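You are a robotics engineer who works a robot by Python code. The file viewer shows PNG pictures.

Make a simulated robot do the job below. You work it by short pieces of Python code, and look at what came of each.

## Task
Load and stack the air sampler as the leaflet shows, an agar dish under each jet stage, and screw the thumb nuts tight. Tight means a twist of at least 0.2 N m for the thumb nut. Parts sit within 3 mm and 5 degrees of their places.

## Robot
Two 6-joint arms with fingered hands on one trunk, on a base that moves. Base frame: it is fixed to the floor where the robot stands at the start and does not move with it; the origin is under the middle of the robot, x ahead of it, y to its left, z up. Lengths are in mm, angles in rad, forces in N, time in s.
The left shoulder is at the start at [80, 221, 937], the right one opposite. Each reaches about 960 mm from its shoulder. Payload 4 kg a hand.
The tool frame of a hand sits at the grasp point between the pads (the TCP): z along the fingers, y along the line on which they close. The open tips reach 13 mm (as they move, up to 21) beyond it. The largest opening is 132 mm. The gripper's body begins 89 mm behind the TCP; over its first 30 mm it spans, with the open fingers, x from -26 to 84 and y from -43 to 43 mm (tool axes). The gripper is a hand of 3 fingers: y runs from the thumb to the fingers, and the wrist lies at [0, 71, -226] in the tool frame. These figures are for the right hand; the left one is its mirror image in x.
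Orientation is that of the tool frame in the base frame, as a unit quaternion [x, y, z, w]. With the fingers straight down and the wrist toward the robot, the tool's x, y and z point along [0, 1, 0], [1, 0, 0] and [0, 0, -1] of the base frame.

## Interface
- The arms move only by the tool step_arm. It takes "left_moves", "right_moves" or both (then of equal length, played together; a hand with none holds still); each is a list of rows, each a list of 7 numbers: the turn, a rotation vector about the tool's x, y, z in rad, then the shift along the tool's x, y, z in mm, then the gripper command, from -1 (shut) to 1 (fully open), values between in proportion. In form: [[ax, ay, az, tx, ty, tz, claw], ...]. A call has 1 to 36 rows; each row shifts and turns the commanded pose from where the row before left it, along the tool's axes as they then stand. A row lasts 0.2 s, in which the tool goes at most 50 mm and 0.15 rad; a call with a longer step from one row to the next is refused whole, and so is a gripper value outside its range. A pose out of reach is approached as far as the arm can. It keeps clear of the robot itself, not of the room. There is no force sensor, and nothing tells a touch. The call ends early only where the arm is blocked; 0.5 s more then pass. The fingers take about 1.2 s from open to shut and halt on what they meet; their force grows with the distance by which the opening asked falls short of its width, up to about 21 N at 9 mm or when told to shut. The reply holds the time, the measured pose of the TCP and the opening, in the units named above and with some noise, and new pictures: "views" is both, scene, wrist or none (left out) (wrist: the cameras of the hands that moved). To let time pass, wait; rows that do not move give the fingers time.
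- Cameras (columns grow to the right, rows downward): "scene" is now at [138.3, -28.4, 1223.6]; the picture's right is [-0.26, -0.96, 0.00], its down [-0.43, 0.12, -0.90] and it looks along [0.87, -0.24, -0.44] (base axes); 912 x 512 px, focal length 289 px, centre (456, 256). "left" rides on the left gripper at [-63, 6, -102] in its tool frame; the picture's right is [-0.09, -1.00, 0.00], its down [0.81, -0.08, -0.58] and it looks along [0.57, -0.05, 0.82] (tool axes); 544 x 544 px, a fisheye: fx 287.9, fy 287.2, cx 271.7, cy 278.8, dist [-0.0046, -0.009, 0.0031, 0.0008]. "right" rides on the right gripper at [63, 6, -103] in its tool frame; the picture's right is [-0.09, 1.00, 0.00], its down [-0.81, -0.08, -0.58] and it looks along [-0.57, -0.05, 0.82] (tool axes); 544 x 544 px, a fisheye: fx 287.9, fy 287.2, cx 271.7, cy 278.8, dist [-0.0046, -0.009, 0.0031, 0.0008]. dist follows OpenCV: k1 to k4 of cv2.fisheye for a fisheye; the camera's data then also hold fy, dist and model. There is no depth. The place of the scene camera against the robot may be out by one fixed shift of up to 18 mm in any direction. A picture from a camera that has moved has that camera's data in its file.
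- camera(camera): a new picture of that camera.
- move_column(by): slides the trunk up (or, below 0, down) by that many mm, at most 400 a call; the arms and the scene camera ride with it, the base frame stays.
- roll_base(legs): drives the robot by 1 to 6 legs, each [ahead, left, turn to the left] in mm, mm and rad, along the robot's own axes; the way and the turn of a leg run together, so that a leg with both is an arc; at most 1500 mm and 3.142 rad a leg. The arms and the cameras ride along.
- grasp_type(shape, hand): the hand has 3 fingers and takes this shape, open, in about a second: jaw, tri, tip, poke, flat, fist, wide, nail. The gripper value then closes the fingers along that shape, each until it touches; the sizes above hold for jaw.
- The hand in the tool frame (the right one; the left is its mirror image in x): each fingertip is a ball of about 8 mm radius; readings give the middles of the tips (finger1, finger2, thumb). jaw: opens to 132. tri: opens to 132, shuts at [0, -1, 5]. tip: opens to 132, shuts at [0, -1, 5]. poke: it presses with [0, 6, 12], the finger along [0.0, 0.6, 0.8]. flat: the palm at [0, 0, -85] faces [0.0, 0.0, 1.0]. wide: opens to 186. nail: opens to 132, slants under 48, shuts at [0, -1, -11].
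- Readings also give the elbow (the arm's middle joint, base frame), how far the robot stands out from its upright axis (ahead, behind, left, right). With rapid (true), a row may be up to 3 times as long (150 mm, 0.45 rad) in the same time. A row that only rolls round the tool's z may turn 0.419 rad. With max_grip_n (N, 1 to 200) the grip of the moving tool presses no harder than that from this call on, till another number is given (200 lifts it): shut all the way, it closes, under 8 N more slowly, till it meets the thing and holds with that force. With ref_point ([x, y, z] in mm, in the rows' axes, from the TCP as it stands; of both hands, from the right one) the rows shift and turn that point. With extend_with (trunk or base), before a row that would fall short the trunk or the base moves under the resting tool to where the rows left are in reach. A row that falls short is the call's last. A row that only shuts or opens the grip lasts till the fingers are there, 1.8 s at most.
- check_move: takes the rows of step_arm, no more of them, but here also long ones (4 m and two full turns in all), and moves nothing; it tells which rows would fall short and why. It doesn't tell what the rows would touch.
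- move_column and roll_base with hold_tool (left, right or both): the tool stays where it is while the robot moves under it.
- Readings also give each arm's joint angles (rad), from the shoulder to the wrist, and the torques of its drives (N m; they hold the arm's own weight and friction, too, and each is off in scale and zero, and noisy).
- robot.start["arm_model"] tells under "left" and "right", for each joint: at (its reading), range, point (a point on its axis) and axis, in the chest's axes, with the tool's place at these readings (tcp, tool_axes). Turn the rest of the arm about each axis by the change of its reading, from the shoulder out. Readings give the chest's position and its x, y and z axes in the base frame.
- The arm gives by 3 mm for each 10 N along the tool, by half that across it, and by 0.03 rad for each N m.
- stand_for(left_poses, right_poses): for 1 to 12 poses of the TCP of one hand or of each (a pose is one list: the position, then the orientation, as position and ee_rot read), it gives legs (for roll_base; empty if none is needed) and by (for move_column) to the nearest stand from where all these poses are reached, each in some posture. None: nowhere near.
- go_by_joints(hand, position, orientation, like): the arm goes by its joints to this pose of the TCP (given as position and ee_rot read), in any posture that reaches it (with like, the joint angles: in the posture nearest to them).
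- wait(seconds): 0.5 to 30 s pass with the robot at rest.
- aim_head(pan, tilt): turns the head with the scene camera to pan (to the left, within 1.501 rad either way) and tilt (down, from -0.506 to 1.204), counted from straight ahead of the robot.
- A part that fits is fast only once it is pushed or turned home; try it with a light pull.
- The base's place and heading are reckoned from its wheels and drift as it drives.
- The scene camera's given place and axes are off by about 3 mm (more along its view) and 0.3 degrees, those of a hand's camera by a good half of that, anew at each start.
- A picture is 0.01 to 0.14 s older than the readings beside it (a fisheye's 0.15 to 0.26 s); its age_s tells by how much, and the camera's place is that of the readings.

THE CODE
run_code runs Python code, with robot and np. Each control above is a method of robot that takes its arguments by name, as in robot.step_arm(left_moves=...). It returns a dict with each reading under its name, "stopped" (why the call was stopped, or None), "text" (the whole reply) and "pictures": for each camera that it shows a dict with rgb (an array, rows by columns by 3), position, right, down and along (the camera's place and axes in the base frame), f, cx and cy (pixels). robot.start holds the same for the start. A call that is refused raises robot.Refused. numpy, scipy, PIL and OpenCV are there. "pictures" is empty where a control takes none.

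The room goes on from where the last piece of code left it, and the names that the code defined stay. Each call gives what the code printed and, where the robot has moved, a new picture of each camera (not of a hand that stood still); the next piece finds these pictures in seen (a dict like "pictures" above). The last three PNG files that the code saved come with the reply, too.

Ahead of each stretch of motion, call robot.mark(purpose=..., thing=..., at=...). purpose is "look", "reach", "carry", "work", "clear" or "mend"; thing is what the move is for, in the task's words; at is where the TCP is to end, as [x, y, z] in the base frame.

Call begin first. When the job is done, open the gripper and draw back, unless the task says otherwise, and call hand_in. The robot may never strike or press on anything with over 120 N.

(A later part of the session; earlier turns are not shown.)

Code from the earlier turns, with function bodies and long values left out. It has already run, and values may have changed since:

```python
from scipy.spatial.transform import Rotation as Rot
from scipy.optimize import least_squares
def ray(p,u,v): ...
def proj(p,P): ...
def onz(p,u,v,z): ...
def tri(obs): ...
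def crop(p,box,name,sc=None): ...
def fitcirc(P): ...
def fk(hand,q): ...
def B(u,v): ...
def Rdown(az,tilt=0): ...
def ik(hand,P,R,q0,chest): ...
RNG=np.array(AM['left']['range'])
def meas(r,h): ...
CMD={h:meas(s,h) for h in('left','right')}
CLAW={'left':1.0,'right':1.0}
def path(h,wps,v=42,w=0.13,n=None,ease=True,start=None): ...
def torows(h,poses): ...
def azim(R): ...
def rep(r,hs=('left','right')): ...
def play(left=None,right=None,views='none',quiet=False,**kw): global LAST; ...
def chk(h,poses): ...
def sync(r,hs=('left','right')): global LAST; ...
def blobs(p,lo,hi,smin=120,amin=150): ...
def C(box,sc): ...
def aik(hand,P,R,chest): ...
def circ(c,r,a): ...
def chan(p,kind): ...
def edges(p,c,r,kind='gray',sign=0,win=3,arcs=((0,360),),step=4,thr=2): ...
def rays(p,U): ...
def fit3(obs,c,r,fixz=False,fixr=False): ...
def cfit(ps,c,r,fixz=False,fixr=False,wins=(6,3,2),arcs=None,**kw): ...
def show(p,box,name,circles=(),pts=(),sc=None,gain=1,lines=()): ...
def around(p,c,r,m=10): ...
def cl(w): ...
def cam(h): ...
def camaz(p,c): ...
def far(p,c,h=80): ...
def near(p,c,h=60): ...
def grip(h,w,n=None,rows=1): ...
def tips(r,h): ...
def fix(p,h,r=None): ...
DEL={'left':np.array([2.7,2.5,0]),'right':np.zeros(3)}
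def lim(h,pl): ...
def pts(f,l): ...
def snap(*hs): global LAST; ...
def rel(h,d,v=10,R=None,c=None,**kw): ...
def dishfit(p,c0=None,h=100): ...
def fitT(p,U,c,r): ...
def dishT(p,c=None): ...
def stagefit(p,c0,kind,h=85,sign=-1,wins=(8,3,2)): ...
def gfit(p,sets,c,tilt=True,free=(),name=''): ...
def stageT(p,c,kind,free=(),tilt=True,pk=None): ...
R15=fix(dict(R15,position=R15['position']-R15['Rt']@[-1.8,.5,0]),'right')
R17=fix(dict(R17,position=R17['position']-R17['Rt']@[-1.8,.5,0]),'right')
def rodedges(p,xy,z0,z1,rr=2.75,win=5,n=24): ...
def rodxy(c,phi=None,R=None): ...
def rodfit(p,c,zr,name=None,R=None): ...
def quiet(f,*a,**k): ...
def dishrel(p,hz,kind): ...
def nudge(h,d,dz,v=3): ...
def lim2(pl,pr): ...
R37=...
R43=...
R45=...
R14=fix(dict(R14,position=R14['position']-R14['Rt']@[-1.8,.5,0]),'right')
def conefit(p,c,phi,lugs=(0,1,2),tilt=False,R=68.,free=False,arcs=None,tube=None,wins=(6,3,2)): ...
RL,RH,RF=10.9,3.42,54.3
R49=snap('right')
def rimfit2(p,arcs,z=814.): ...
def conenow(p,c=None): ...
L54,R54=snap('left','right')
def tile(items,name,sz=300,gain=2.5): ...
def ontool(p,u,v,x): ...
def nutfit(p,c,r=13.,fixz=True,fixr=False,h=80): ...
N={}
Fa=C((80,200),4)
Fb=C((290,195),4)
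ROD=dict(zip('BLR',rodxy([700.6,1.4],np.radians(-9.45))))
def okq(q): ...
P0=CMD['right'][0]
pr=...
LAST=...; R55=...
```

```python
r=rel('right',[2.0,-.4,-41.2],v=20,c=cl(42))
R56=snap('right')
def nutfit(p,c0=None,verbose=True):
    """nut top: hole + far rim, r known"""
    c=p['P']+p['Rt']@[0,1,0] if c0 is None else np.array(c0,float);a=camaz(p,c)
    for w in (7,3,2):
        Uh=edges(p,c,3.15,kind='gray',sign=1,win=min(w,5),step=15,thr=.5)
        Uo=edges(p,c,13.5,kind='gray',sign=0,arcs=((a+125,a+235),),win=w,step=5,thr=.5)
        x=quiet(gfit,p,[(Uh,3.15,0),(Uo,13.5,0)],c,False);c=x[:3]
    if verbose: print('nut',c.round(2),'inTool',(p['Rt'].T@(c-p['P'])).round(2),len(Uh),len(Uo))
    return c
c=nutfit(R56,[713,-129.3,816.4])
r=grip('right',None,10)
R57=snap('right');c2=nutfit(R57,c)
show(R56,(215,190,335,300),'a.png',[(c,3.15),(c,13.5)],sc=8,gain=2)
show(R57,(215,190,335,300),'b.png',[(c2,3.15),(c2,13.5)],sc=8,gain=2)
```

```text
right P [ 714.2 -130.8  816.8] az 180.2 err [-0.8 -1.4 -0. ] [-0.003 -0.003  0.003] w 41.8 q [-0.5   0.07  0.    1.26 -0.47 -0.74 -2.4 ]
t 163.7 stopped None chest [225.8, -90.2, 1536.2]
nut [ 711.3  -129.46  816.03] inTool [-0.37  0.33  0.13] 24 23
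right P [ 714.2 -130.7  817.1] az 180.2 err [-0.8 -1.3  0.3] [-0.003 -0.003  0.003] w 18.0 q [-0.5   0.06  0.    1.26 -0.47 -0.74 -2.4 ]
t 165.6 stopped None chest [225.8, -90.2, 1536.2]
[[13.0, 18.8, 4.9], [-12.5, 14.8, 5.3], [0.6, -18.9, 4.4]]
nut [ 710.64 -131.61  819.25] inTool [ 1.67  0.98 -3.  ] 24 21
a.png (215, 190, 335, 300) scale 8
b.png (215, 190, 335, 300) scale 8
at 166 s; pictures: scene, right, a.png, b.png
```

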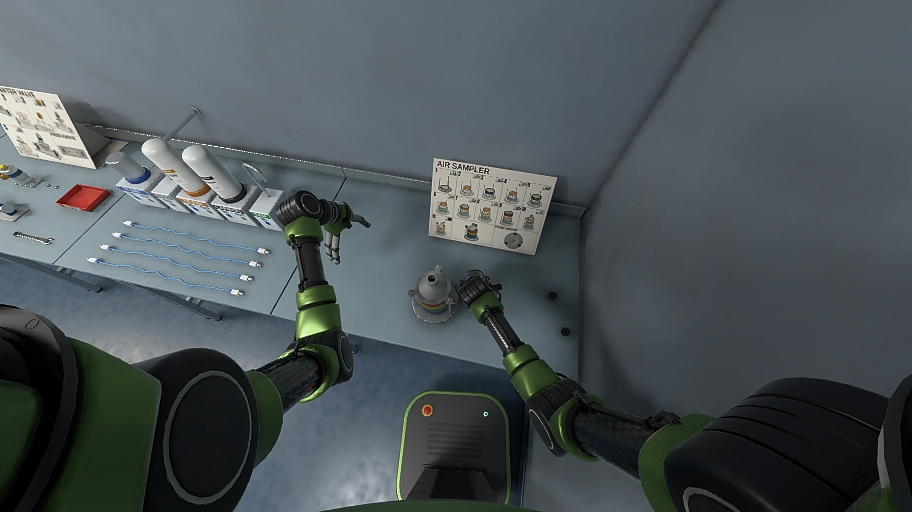

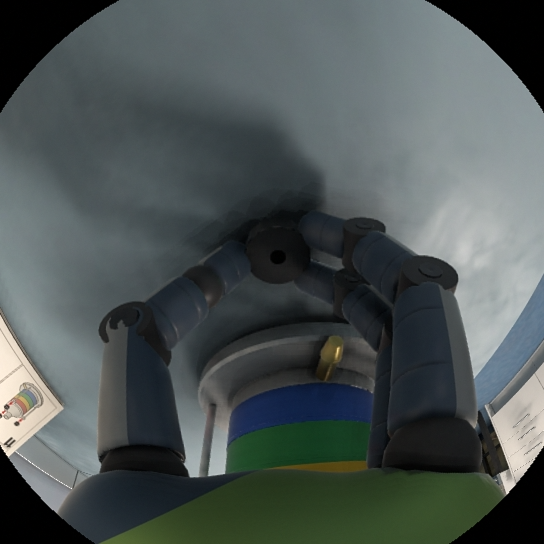

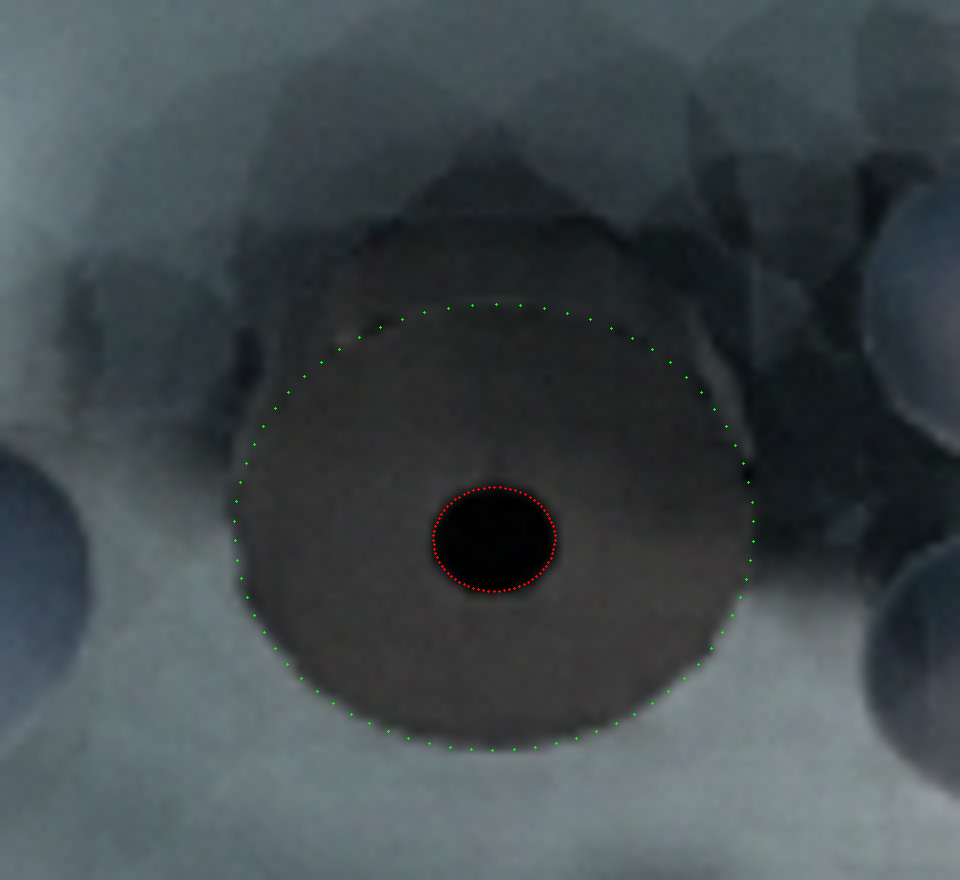

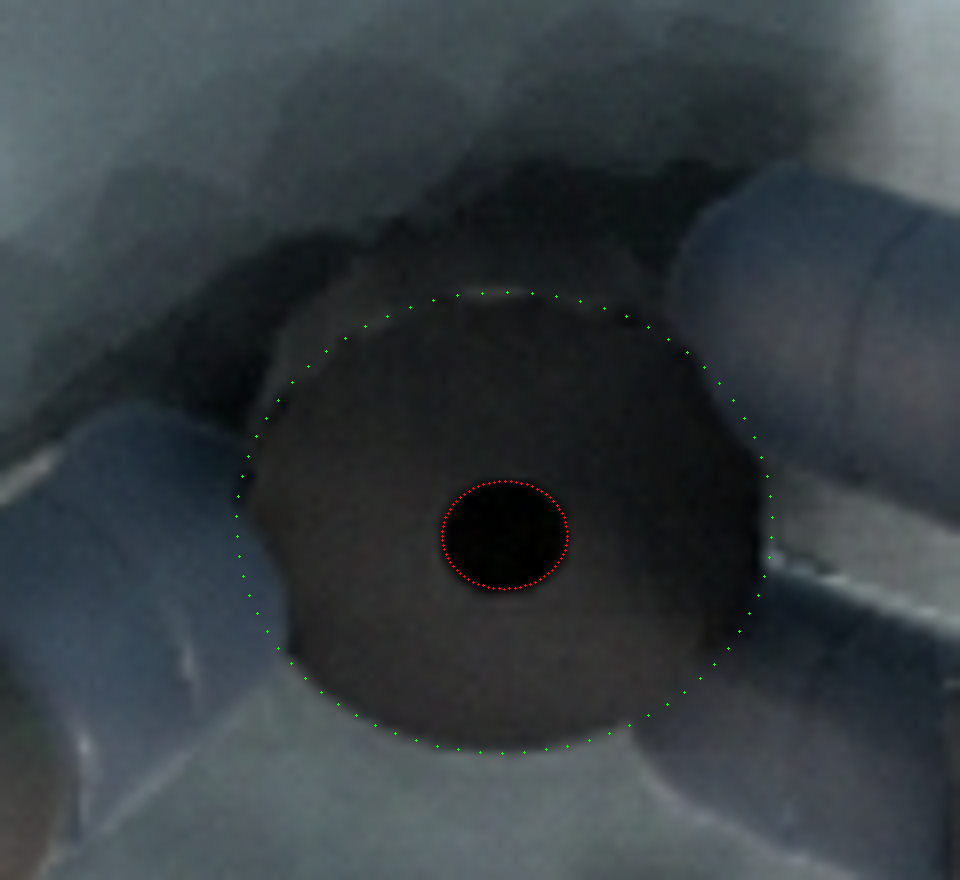

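```python
DEL['right']=np.array([0.4,-1.9,0])
CEN=np.array([701.0,-0.8]);ROD=dict(zip('BLR',rodxy(CEN,np.radians(-9.45))));print(ROD)
inN=np.array([2.3,1,0]);Ry=Rdown(200);T=ROD['R']-(Ry@inN)[:2]+[.5,.5]
P0=CMD['right'][0]
pr=path('right',[(P0+[0,0,40],None,None),([705,-122,945],Rdown(186),None),([T[0]+8,T[1]-14,988],Ry,None),([T[0],T[1],973],None,None)],v=34)
if lim('right',pr):
    robot.mark(purpose='carry',thing='thumb nut',at=[float(T[0]),float(T[1]),964])
    r=play(right=pr);print(r['right_fingertips']);L58,R58=snap('left','right')
    c=nutfit(R58,R58['P']+R58['Rt']@inN)
    show(R58,(195,150,355,310),'a.png',[(c,3.15),(c,13.5),([*ROD['R'],936.5],11),([*ROD['R'],948.5],3)],sc=7,gain=1.5)
    show(L58,(215,380,360,470),'b.png',sc=9)
```

```text
{'B': array([768.077, -11.965]), 'L': array([677.13 ,  62.873]), 'R': array([657.792, -53.308])}
qmin [-0.69 -0.02  0.    1.32 -0.44 -1.15 -2.81] qmax [-0.49  0.05  0.    1.84 -0.22 -0.78 -2.43]
every row is in reach
right P [660.2 -50.4 973.3] az 199.8 err [ 1.754 -0.095  0.3  ] [ 0.002  0.003 -0.004] w 17.6 q [-0.69 -0.01  0.    1.81 -0.24 -1.14 -2.78]
t 168.2 stopped None chest [225.7, -90.1, 1536.2]
[[13.0, 18.8, 4.9], [-12.5, 14.8, 5.3], [-0.6, -17.2, 4.2]]
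nut [658.94 -53.57 973.75] inTool [ 2.5   0.91 -1.11] 24 22
a.png (195, 150, 355, 310) scale 7
b.png (215, 380, 360, 470) scale 9
at 169 s; pictures: scene, right, a.png, b.png
```

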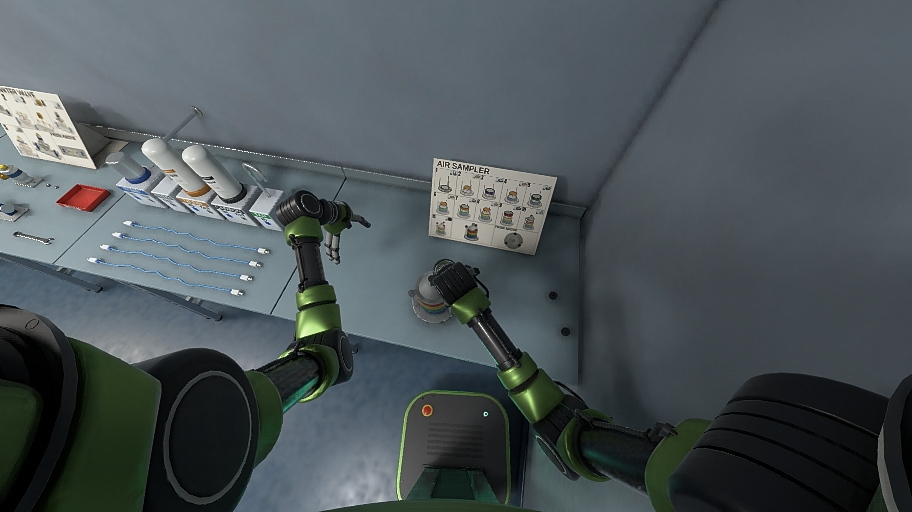

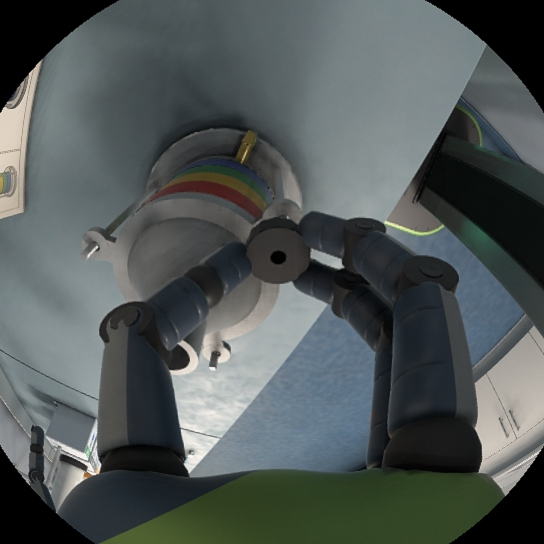

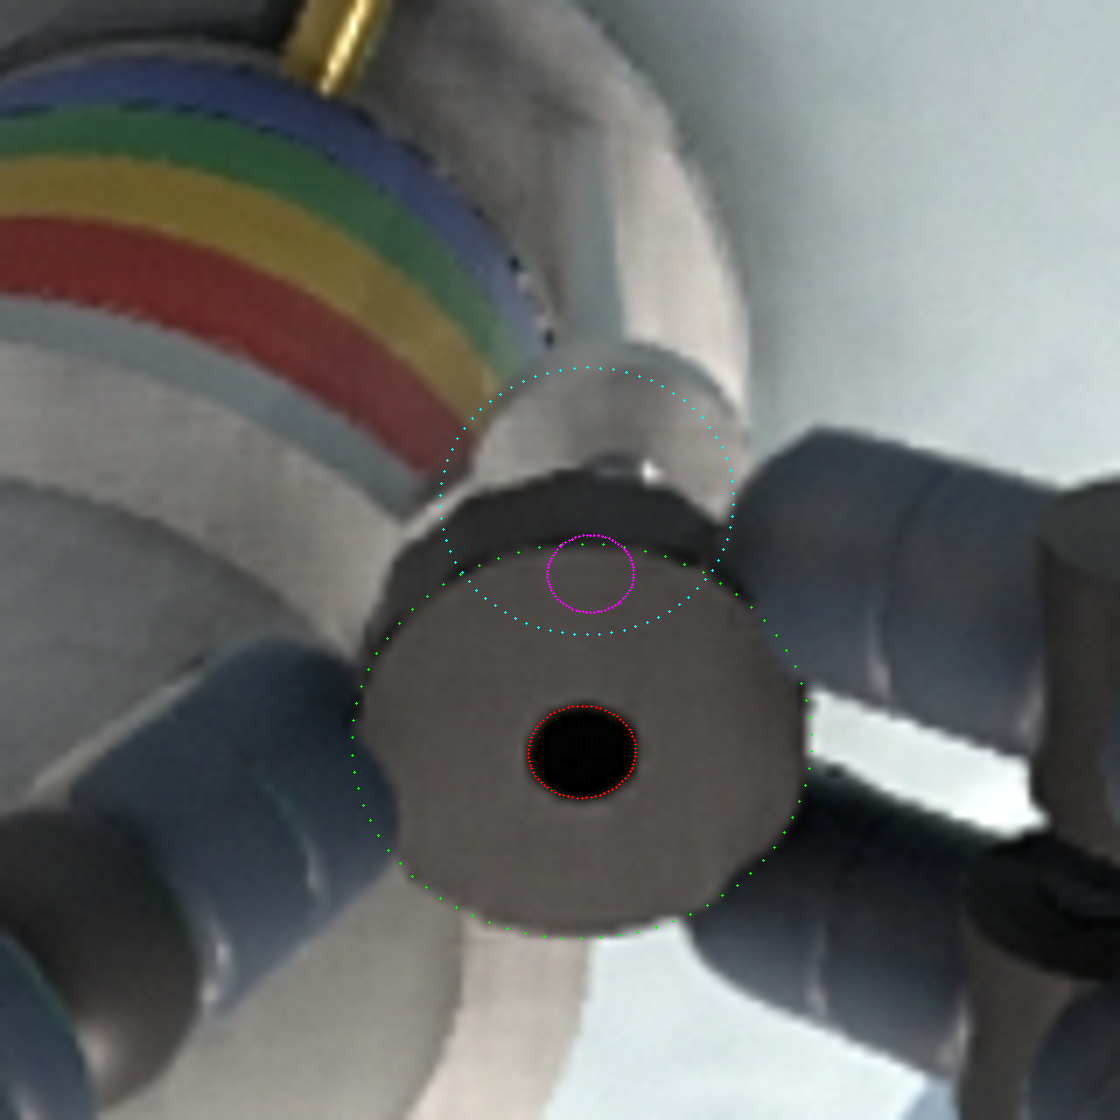

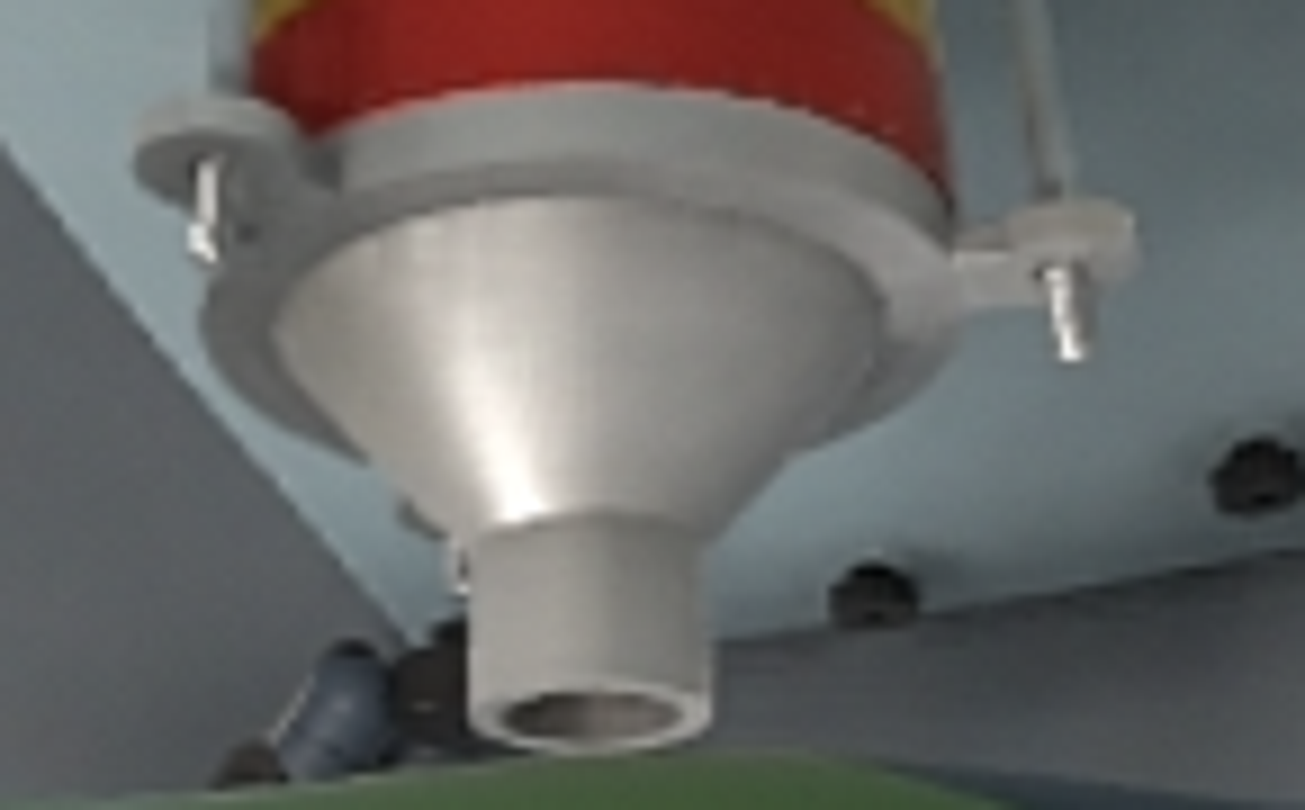

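```python
def inarc(a,arcs): return any(((a-x)%360)<=(y-x) for x,y in arcs)
FING=None
def conefit2(p,c,phi,lugarcs,flarcs,wins=(6,3,2),name=None,box=None,fixz=False,tilt=False):
    O=np.array(p['position']);x=np.array([*c,phi,0,0.],float)
    def frame(x):
        n=np.array([x[4],x[5],1.]) if tilt else np.array([0,0,1.]);n/=np.linalg.norm(n)
        e=np.array([np.cos(x[3]),np.sin(x[3]),0]);e-=n*(e@n);e/=np.linalg.norm(e);f=np.cross(n,e)
        cc=np.array([x[0],x[1],c[2] if fixz else x[2]])
        return n,[cc+68*(np.cos(k*2*np.pi/3)*e+np.sin(k*2*np.pi/3)*f) for k in range(3)]+[cc]
    for w in wins:
        n,Hs=frame(x);S=[(k,RL,edges(p,Hs[k],RL,arcs=a,win=w,step=6)) for k,a in lugarcs.items()]+[(3,RF,edges(p,Hs[3],RF,arcs=flarcs,win=w,step=2))]
        UU=np.vstack([U for k,r_,U in S if len(U)]);S=[(k,r_,rays(p,U)) for k,r_,U in S if len(U)]
        def res(y):
            n,Hs=frame(y);return np.concatenate([np.linalg.norm(O+D*(((Hs[k]-O)@n)/(D@n))[:,None]-Hs[k],axis=1)-r_ for k,r_,D in S]+[1e-3*y[4:]])
        o=least_squares(res,x,loss='cauchy',f_scale=.15);x=o.x
    n,Hs=frame(x)
    print('cone',Hs[3].round(2),'phi %.2f'%np.degrees(x[3]),'tilt',np.degrees(x[4:]).round(2),'res %.2f'%np.median(np.abs(o.fun)),len(UU))
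    if name: show(p,box,name,[(h,RL) for h in Hs[:3]]+[(Hs[3],RF)],gain=1.3)
    return x,Hs
x,Hs=conefit2(R58,[700,-1,936.5],np.radians(-9.5),{0:[(20,70),(-110,-80)],1:[(40,80),(135,200)]},[(250,330),(10,70),(150,185)],name='a.png',box=(70,170,330,390))
O=np.array(R58['position']);b,w,_=rodedges(R58,Hs[2][:2],835,900,win=3,n=14);d=Hs[2][:2]-O[:2];print('rod lateral',(b-np.arctan2(d[1],d[0]))*np.linalg.norm(d),'az',np.degrees(b)+90,w,Hs[2])
def nutT(p,c,name=None,side=True):
    a=camaz(p,c);c=np.array(c)
    Uh=edges(p,c,3.15,kind='gray',sign=1,win=3,step=12,thr=.5)
    Uf=edges(p,c,13.5,kind='gray',sign=0,arcs=((a+125,a+215),),win=3,step=4,thr=.5)
    Un=edges(p,c,13.3,kind='gray',sign=-1,arcs=((a-55,a+40),),win=3,step=4,thr=.5)
    Ub=edges(p,c-[0,0,10],13.3,kind='gray',sign=1,arcs=((a-55,a+25),),win=4,step=4,thr=.5)
    x=gfit(p,[(Uh,3.15,0),(Uf,13.4,0),(Un,13.3,0),(Ub,13.3,-10)],c,True,name='nutT');return x
nutT(R58,c)
R56n=fix(dict(R56,position=R56['position']-R56['Rt']@[-1.8,-1.9,0]),'right');nutT(R56n,nutfit(R56n,[711.3,-131.6,816]))
R55n=fix(dict(R55,position=R55['position']-R55['Rt']@[-1.8,-1.9,0]),'right');nutT(R55n,nutfit(R55n,[713,-131.6,816]));
```

```text
cone [699.44  -1.35 935.05] phi -9.74 tilt [0. 0.] res 0.08 90
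a.png (70, 170, 330, 390) scale 4
rod lateral -0.30000000000002397 az 199.05628632155054 5.69999999999998 [655.975 -53.643 935.05 ]
nutT [659.09 -54.26 975.  ] tilt [-1.57  0.43] dr [] res [(30, 0.05, 0.06), (23, -0.0, 0.05), (23, -0.0, 0.06), (19, -0.0, 0.13)] inTool [ 3.21  1.   -2.37]
nut [ 711.33 -131.62  815.97] inTool [1.79 0.32 0.2 ] 24 22
nutT [ 711.22 -134.16  820.25] tilt [3.13 2.23] dr [] res [(30, 0.03, 0.07), (23, -0.02, 0.05), (22, 0.09, 0.43), (16, 0.03, 0.24)] inTool [ 4.34  0.42 -4.08]
nut [ 713.08 -131.14  815.51] inTool [ 2.17 -1.23 41.93] 24 22
nutT [ 712.89 -132.97  819.74] tilt [0.12 2.18] dr [] res [(30, 0.02, 0.06), (23, -0.02, 0.06), (10, 0.96, 1.0), (19, -0.01, 0.11)] inTool [ 4.01 -1.05 37.7 ]
at 169 s; pictures: a.png
```

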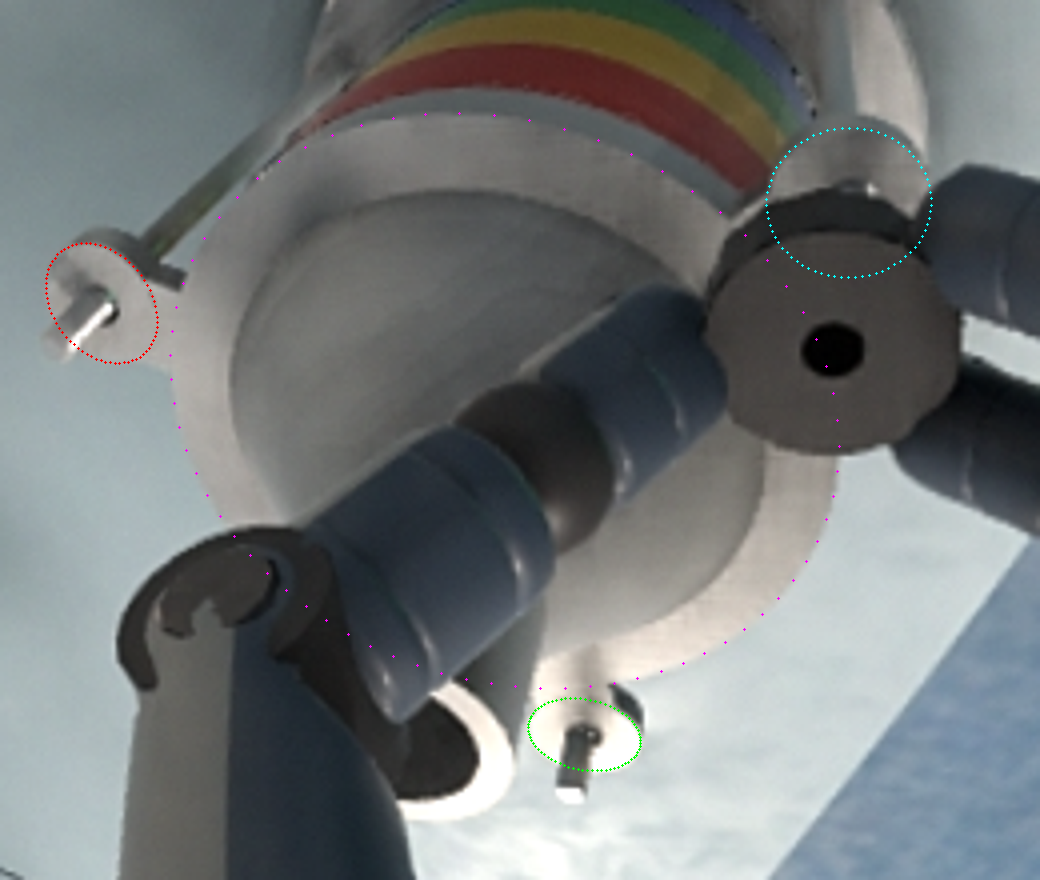

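```python
r=nudge('right',[-2.8,-.25],-8,v=4)
L59,R59=snap('left','right')
ARC_R=({0:[(20,70),(-110,-80)],1:[(40,80),(135,200)]},[(250,330),(10,70),(150,185)])
def nutrel(p,k,arcs,inN,name=None,z=0):
    c=nutfit(p,p['P']+p['Rt']@inN,False);O=np.array(p['position'])
    x,Hs=conefit2(p,[699.8,-1.2,935.5],np.radians(-9.7),*arcs,name=name,box=(60,130,480,420))
    d=c-O;cz=O+d*((p['P'][2]-inN[2]-O[2])/d[2])
    b,w,_=rodedges(p,Hs[k][:2],835,895,win=3,n=14);dd=Hs[k][:2]-O[:2];lat=(b-np.arctan2(dd[1],dd[0]))*np.linalg.norm(dd)
    print('nut fit-lug',(c-Hs[k]).round(2),' at known grip height',(cz-Hs[k]).round(2),'inTool',(p['Rt'].T@(c-p['P'])).round(2),'rod lat %.2f (w %.1f) az %.0f'%(lat,w,(np.degrees(b)+90)%360));return c,Hs
inN=np.array([2.1,.9,-.5])
c,Hs=nutrel(R59,2,ARC_R,inN)
show(L59,(235,425,295,470),'b.png',sc=16,gain=1.5)
show(R59,(215,170,335,300),'a.png',[(Hs[2],RL)],sc=8,gain=1.5)
```

```text
right P [656.1 -50.1 965.8] az 199.8 err [0.454 0.455 0.8  ] [ 0.004  0.002 -0.004] w 17.6 q [-0.7  -0.02  0.    1.8  -0.25 -1.12 -2.76]
t 169.9 stopped None chest [225.6, -90.1, 1536.2]
cone [698.67  -0.57 936.46] phi -9.75 tilt [0. 0.] res 0.08 88
nut fit-lug [-1.35  1.34 30.08]  at known grip height [-1.35  1.32 30.11] inTool [ 1.99  0.87 -0.47] rod lat 0.05 (w 4.8) az 196
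b.png (235, 425, 295, 470) scale 16
a.png (215, 170, 335, 300) scale 8
at 170 s; pictures: scene, right, b.png, a.png
```

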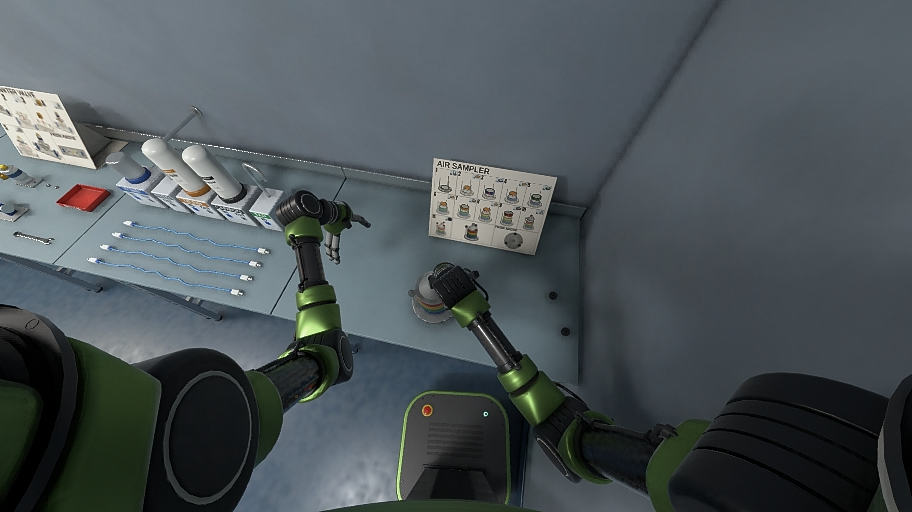

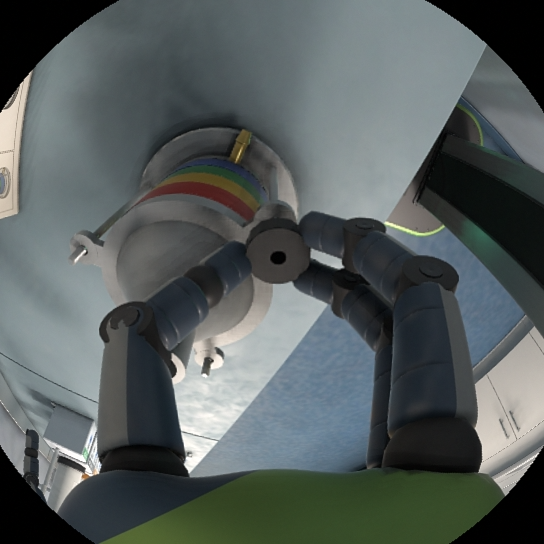

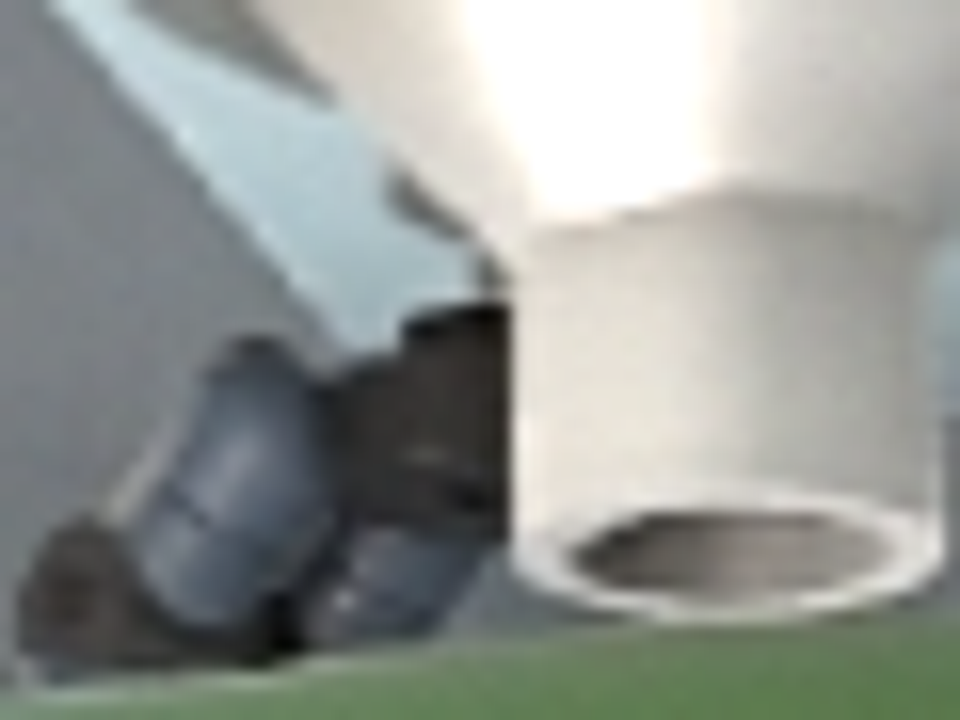

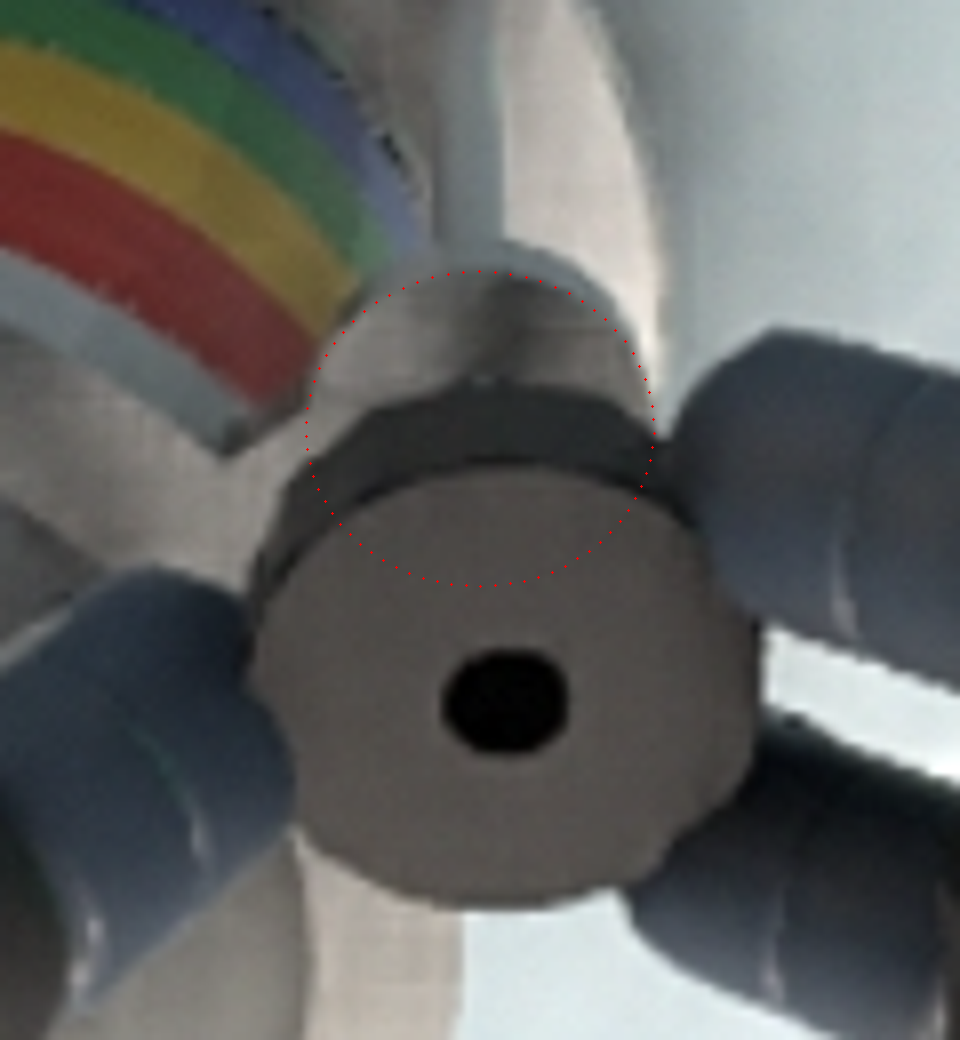

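```python
r=nudge('right',[.9,-1.1],-2,v=2)
R60=snap('right');c,Hs=nutrel(R60,2,ARC_R,inN)
```

```text
right P [656.2 -51.  963.6] az 199.8 err [-0.346  0.655  0.6  ] [ 0.002  0.003 -0.004] w 17.6 q [-0.7  -0.03  0.    1.8  -0.24 -1.11 -2.76]
t 171.3 stopped None chest [225.6, -90.1, 1536.2]
cone [699.92  -1.25 935.85] phi -9.70 tilt [0. 0.] res 0.09 88
nut fit-lug [-0.45 -0.19 28.  ]  at known grip height [-0.45 -0.19 28.  ] inTool [ 2.03  0.68 -0.5 ] rod lat 0.55 (w 4.2) az 197
at 172 s; pictures: scene
```

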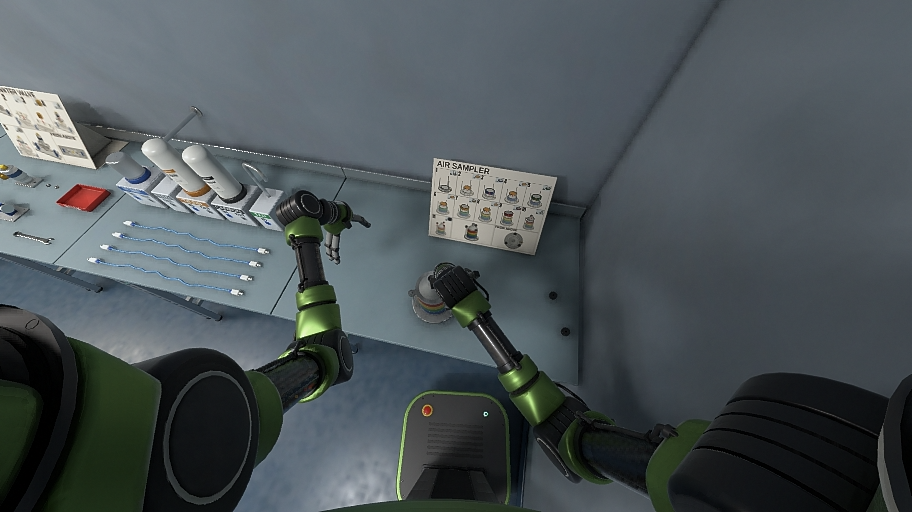

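```python
r=nudge('right',[0,0],-3,v=1.5);print(r['right_joint torques'])
R61=snap('right');c,Hs=nutrel(R61,2,ARC_R,inN);nutT(R61,c);
```

```text
right P [657.6 -51.6 961.4] az 199.8 err [1.054 0.055 1.4  ] [ 0.004  0.002 -0.004] w 17.6 q [-0.7  -0.03  0.    1.79 -0.24 -1.1  -2.76]
t 172.8 stopped None chest [225.6, -90.1, 1536.2]
[-1.18, 8.84, 0.12, 6.26, -0.12, 0.48, -0.12]
cone [699.4   -1.08 935.42] phi -9.52 tilt [0. 0.] res 0.08 93
nut fit-lug [-0.3  -0.49 25.72]  at known grip height [-0.32 -0.43 25.62] inTool [ 2.08  0.66 -0.6 ] rod lat 0.45 (w 4.4) az 197
nutT [656.12 -55.3  963.42] tilt [-0.98  1.52] dr [] res [(30, 0.06, 0.06), (22, -0.02, 0.05), (23, -0.04, 0.07), (18, -0.0, 0.12)] inTool [ 3.38  0.82 -2.89]
at 173 s; pictures: scene
```

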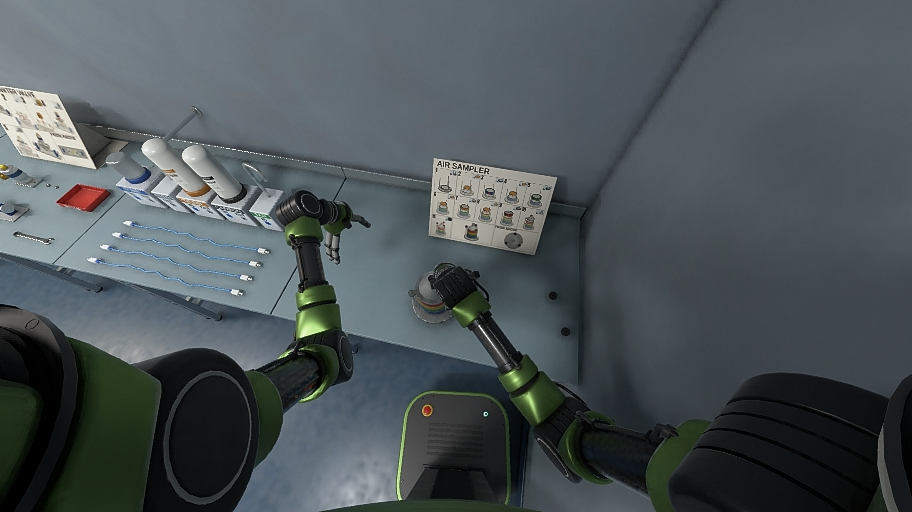

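```python
r=nudge('right',[0,0],-3,v=1.5);print(r['right_joint torques'])
R62=snap('right');c,Hs=nutrel(R62,2,ARC_R,inN);nutT(R62,c);print(LAST['right_joint torques'],LAST['right_fingertips'])
```

```text
right P [656.7 -50.9 958.1] az 199.8 err [0.154 0.755 1.1  ] [ 0.004  0.002 -0.004] w 17.5 q [-0.7  -0.03  0.    1.78 -0.25 -1.09 -2.76]
t 174.4 stopped None chest [225.7, -90.0, 1536.2]
[-1.48, 9.24, 0.73, 6.39, 0.01, 0.36, -0.15]
cone [699.7   -0.37 934.04] phi -9.74 tilt [0. 0.] res 0.11 94
nut fit-lug [-0.05 -0.01 21.82]  at known grip height [-0.03 -0.07 21.94] inTool [ 2.    0.49 -0.38] rod lat 0.40 (w 4.3) az 197
nutT [656.77 -54.91 959.88] tilt [-0.99  3.35] dr [] res [(30, 0.03, 0.03), (23, 0.0, 0.06), (24, -0.07, 0.08), (9, 0.15, 0.57)] inTool [ 4.31  0.69 -4.4 ]
[-1.59, 8.79, 0.66, 6.83, -0.07, 0.25, -0.13] [[12.0, 17.7, 5.3], [-12.5, 14.5, 5.2], [0.9, -18.3, 4.7]]
at 175 s; pictures: scene, right
```

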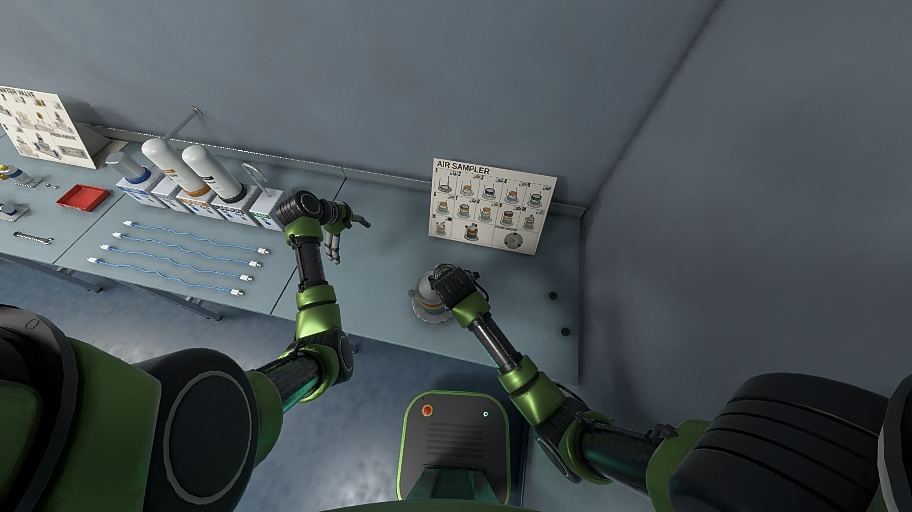

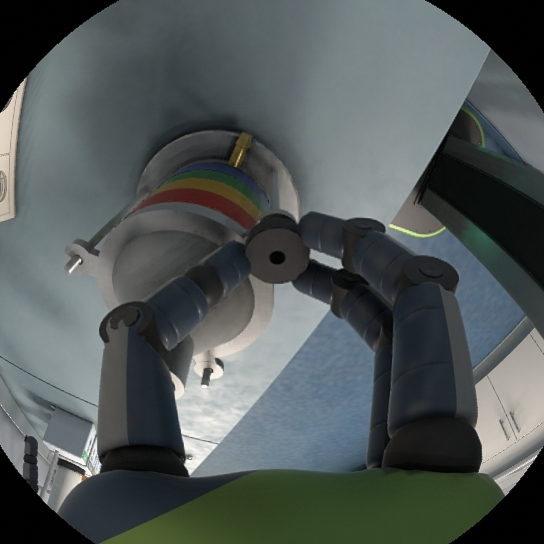

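```python
r=nudge('right',[0,0],-3.5,v=1.5);print(r['right_joint torques'])
R63=snap('right');c,Hs=nutrel(R63,2,ARC_R,inN);print(LAST['right_joint torques'],LAST['right_fingertips'])
```

```text
right P [656.6 -51.2 956.2] az 199.8 err [0.054 0.455 2.7  ] [ 0.004  0.002 -0.004] w 17.8 q [-0.7  -0.03  0.    1.77 -0.25 -1.09 -2.76]
t 176.0 stopped None chest [225.3, -90.0, 1536.2]
[-1.16, 8.08, 0.46, 4.99, -0.09, 0.24, -0.11]
cone [699.1   -0.12 935.27] phi -9.73 tilt [0. 0.] res 0.10 97
nut fit-lug [ 0.29  0.5  19.76]  at known grip height [ 0.3   0.47 19.82] inTool [ 1.59  0.33 -0.45] rod lat 0.45 (w 4.2) az 197
[-1.36, 8.11, 0.57, 5.39, -0.1, 0.24, -0.16] [[12.0, 17.7, 5.3], [-12.5, 14.5, 5.2], [0.9, -18.3, 4.7]]
at 176 s; pictures: scene
```

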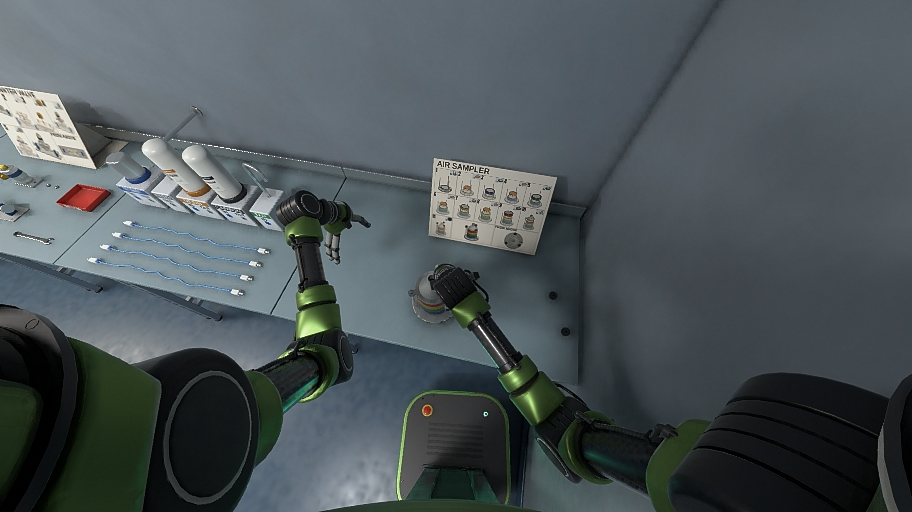

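```python
def arc(h,piv_tool,az1,dz=0,c=None,step=0.145,start=None):
    P0,R0_=start or CMD[h];piv=P0+R0_@np.array(piv_tool,float);d=np.radians((az1-azim(R0_)+180)%360-180)
    n=int(np.ceil(abs(d)/step+.5));wt=np.ones(n);wt[0]=.75;wt[-1]=.75;u=np.cumsum(wt)/wt.sum();out=[]
    for f in u:
        W=Rot.from_rotvec([0,0,d*f]).as_matrix();out.append((piv+W@(P0-piv)+[0,0,dz*f],W@R0_,CLAW[h] if c is None else c))
    return out
pr=arc('right',[1.9,.6,0],114,dz=-.3)
if lim('right',pr):
    robot.mark(purpose='work',thing='thumb nut',at=[float(v) for v in pr[-1][0]])
    r=play(right=pr);print(r['right_joint torques'],r['right_fingertips'])
    L64,R64=snap('left','right');c=nutfit(R64,R64['P']+R64['Rt']@inN)
    show(R64,(130,130,460,420),'a.png',[(c,3.15),(c,13.5)],sc=4,gain=1.5)
    show(L64,(215,295,360,470),'b.png',sc=6)
```

```text
qmin [-0.79 -0.02  0.    1.47 -0.71 -1.88 -2.63] qmax [-0.7   0.21  0.    1.75 -0.32 -1.11 -1.36]
every row is in reach
right P [659.8 -54.4 955.4] az 114.0 err [ 1.189 -0.979  2.2  ] [ 0.    -0.002  0.   ] w 17.0 q [-0.79  0.21  0.    1.49 -0.69 -1.9  -1.37]
t 179.1 stopped None chest [227.3, -91.0, 1535.0]
[-2.13, 11.58, 0.37, 4.57, 0.36, -0.57, -0.26] [[12.0, 17.7, 5.3], [-12.5, 14.5, 5.2], [0.9, -18.3, 4.7]]
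nut [656.46 -54.6  954.54] inTool [ 0.97 -0.07  0.51] 23 22
a.png (130, 130, 460, 420) scale 4
b.png (215, 295, 360, 470) scale 6
at 180 s; pictures: scene, right, a.png, b.png
```

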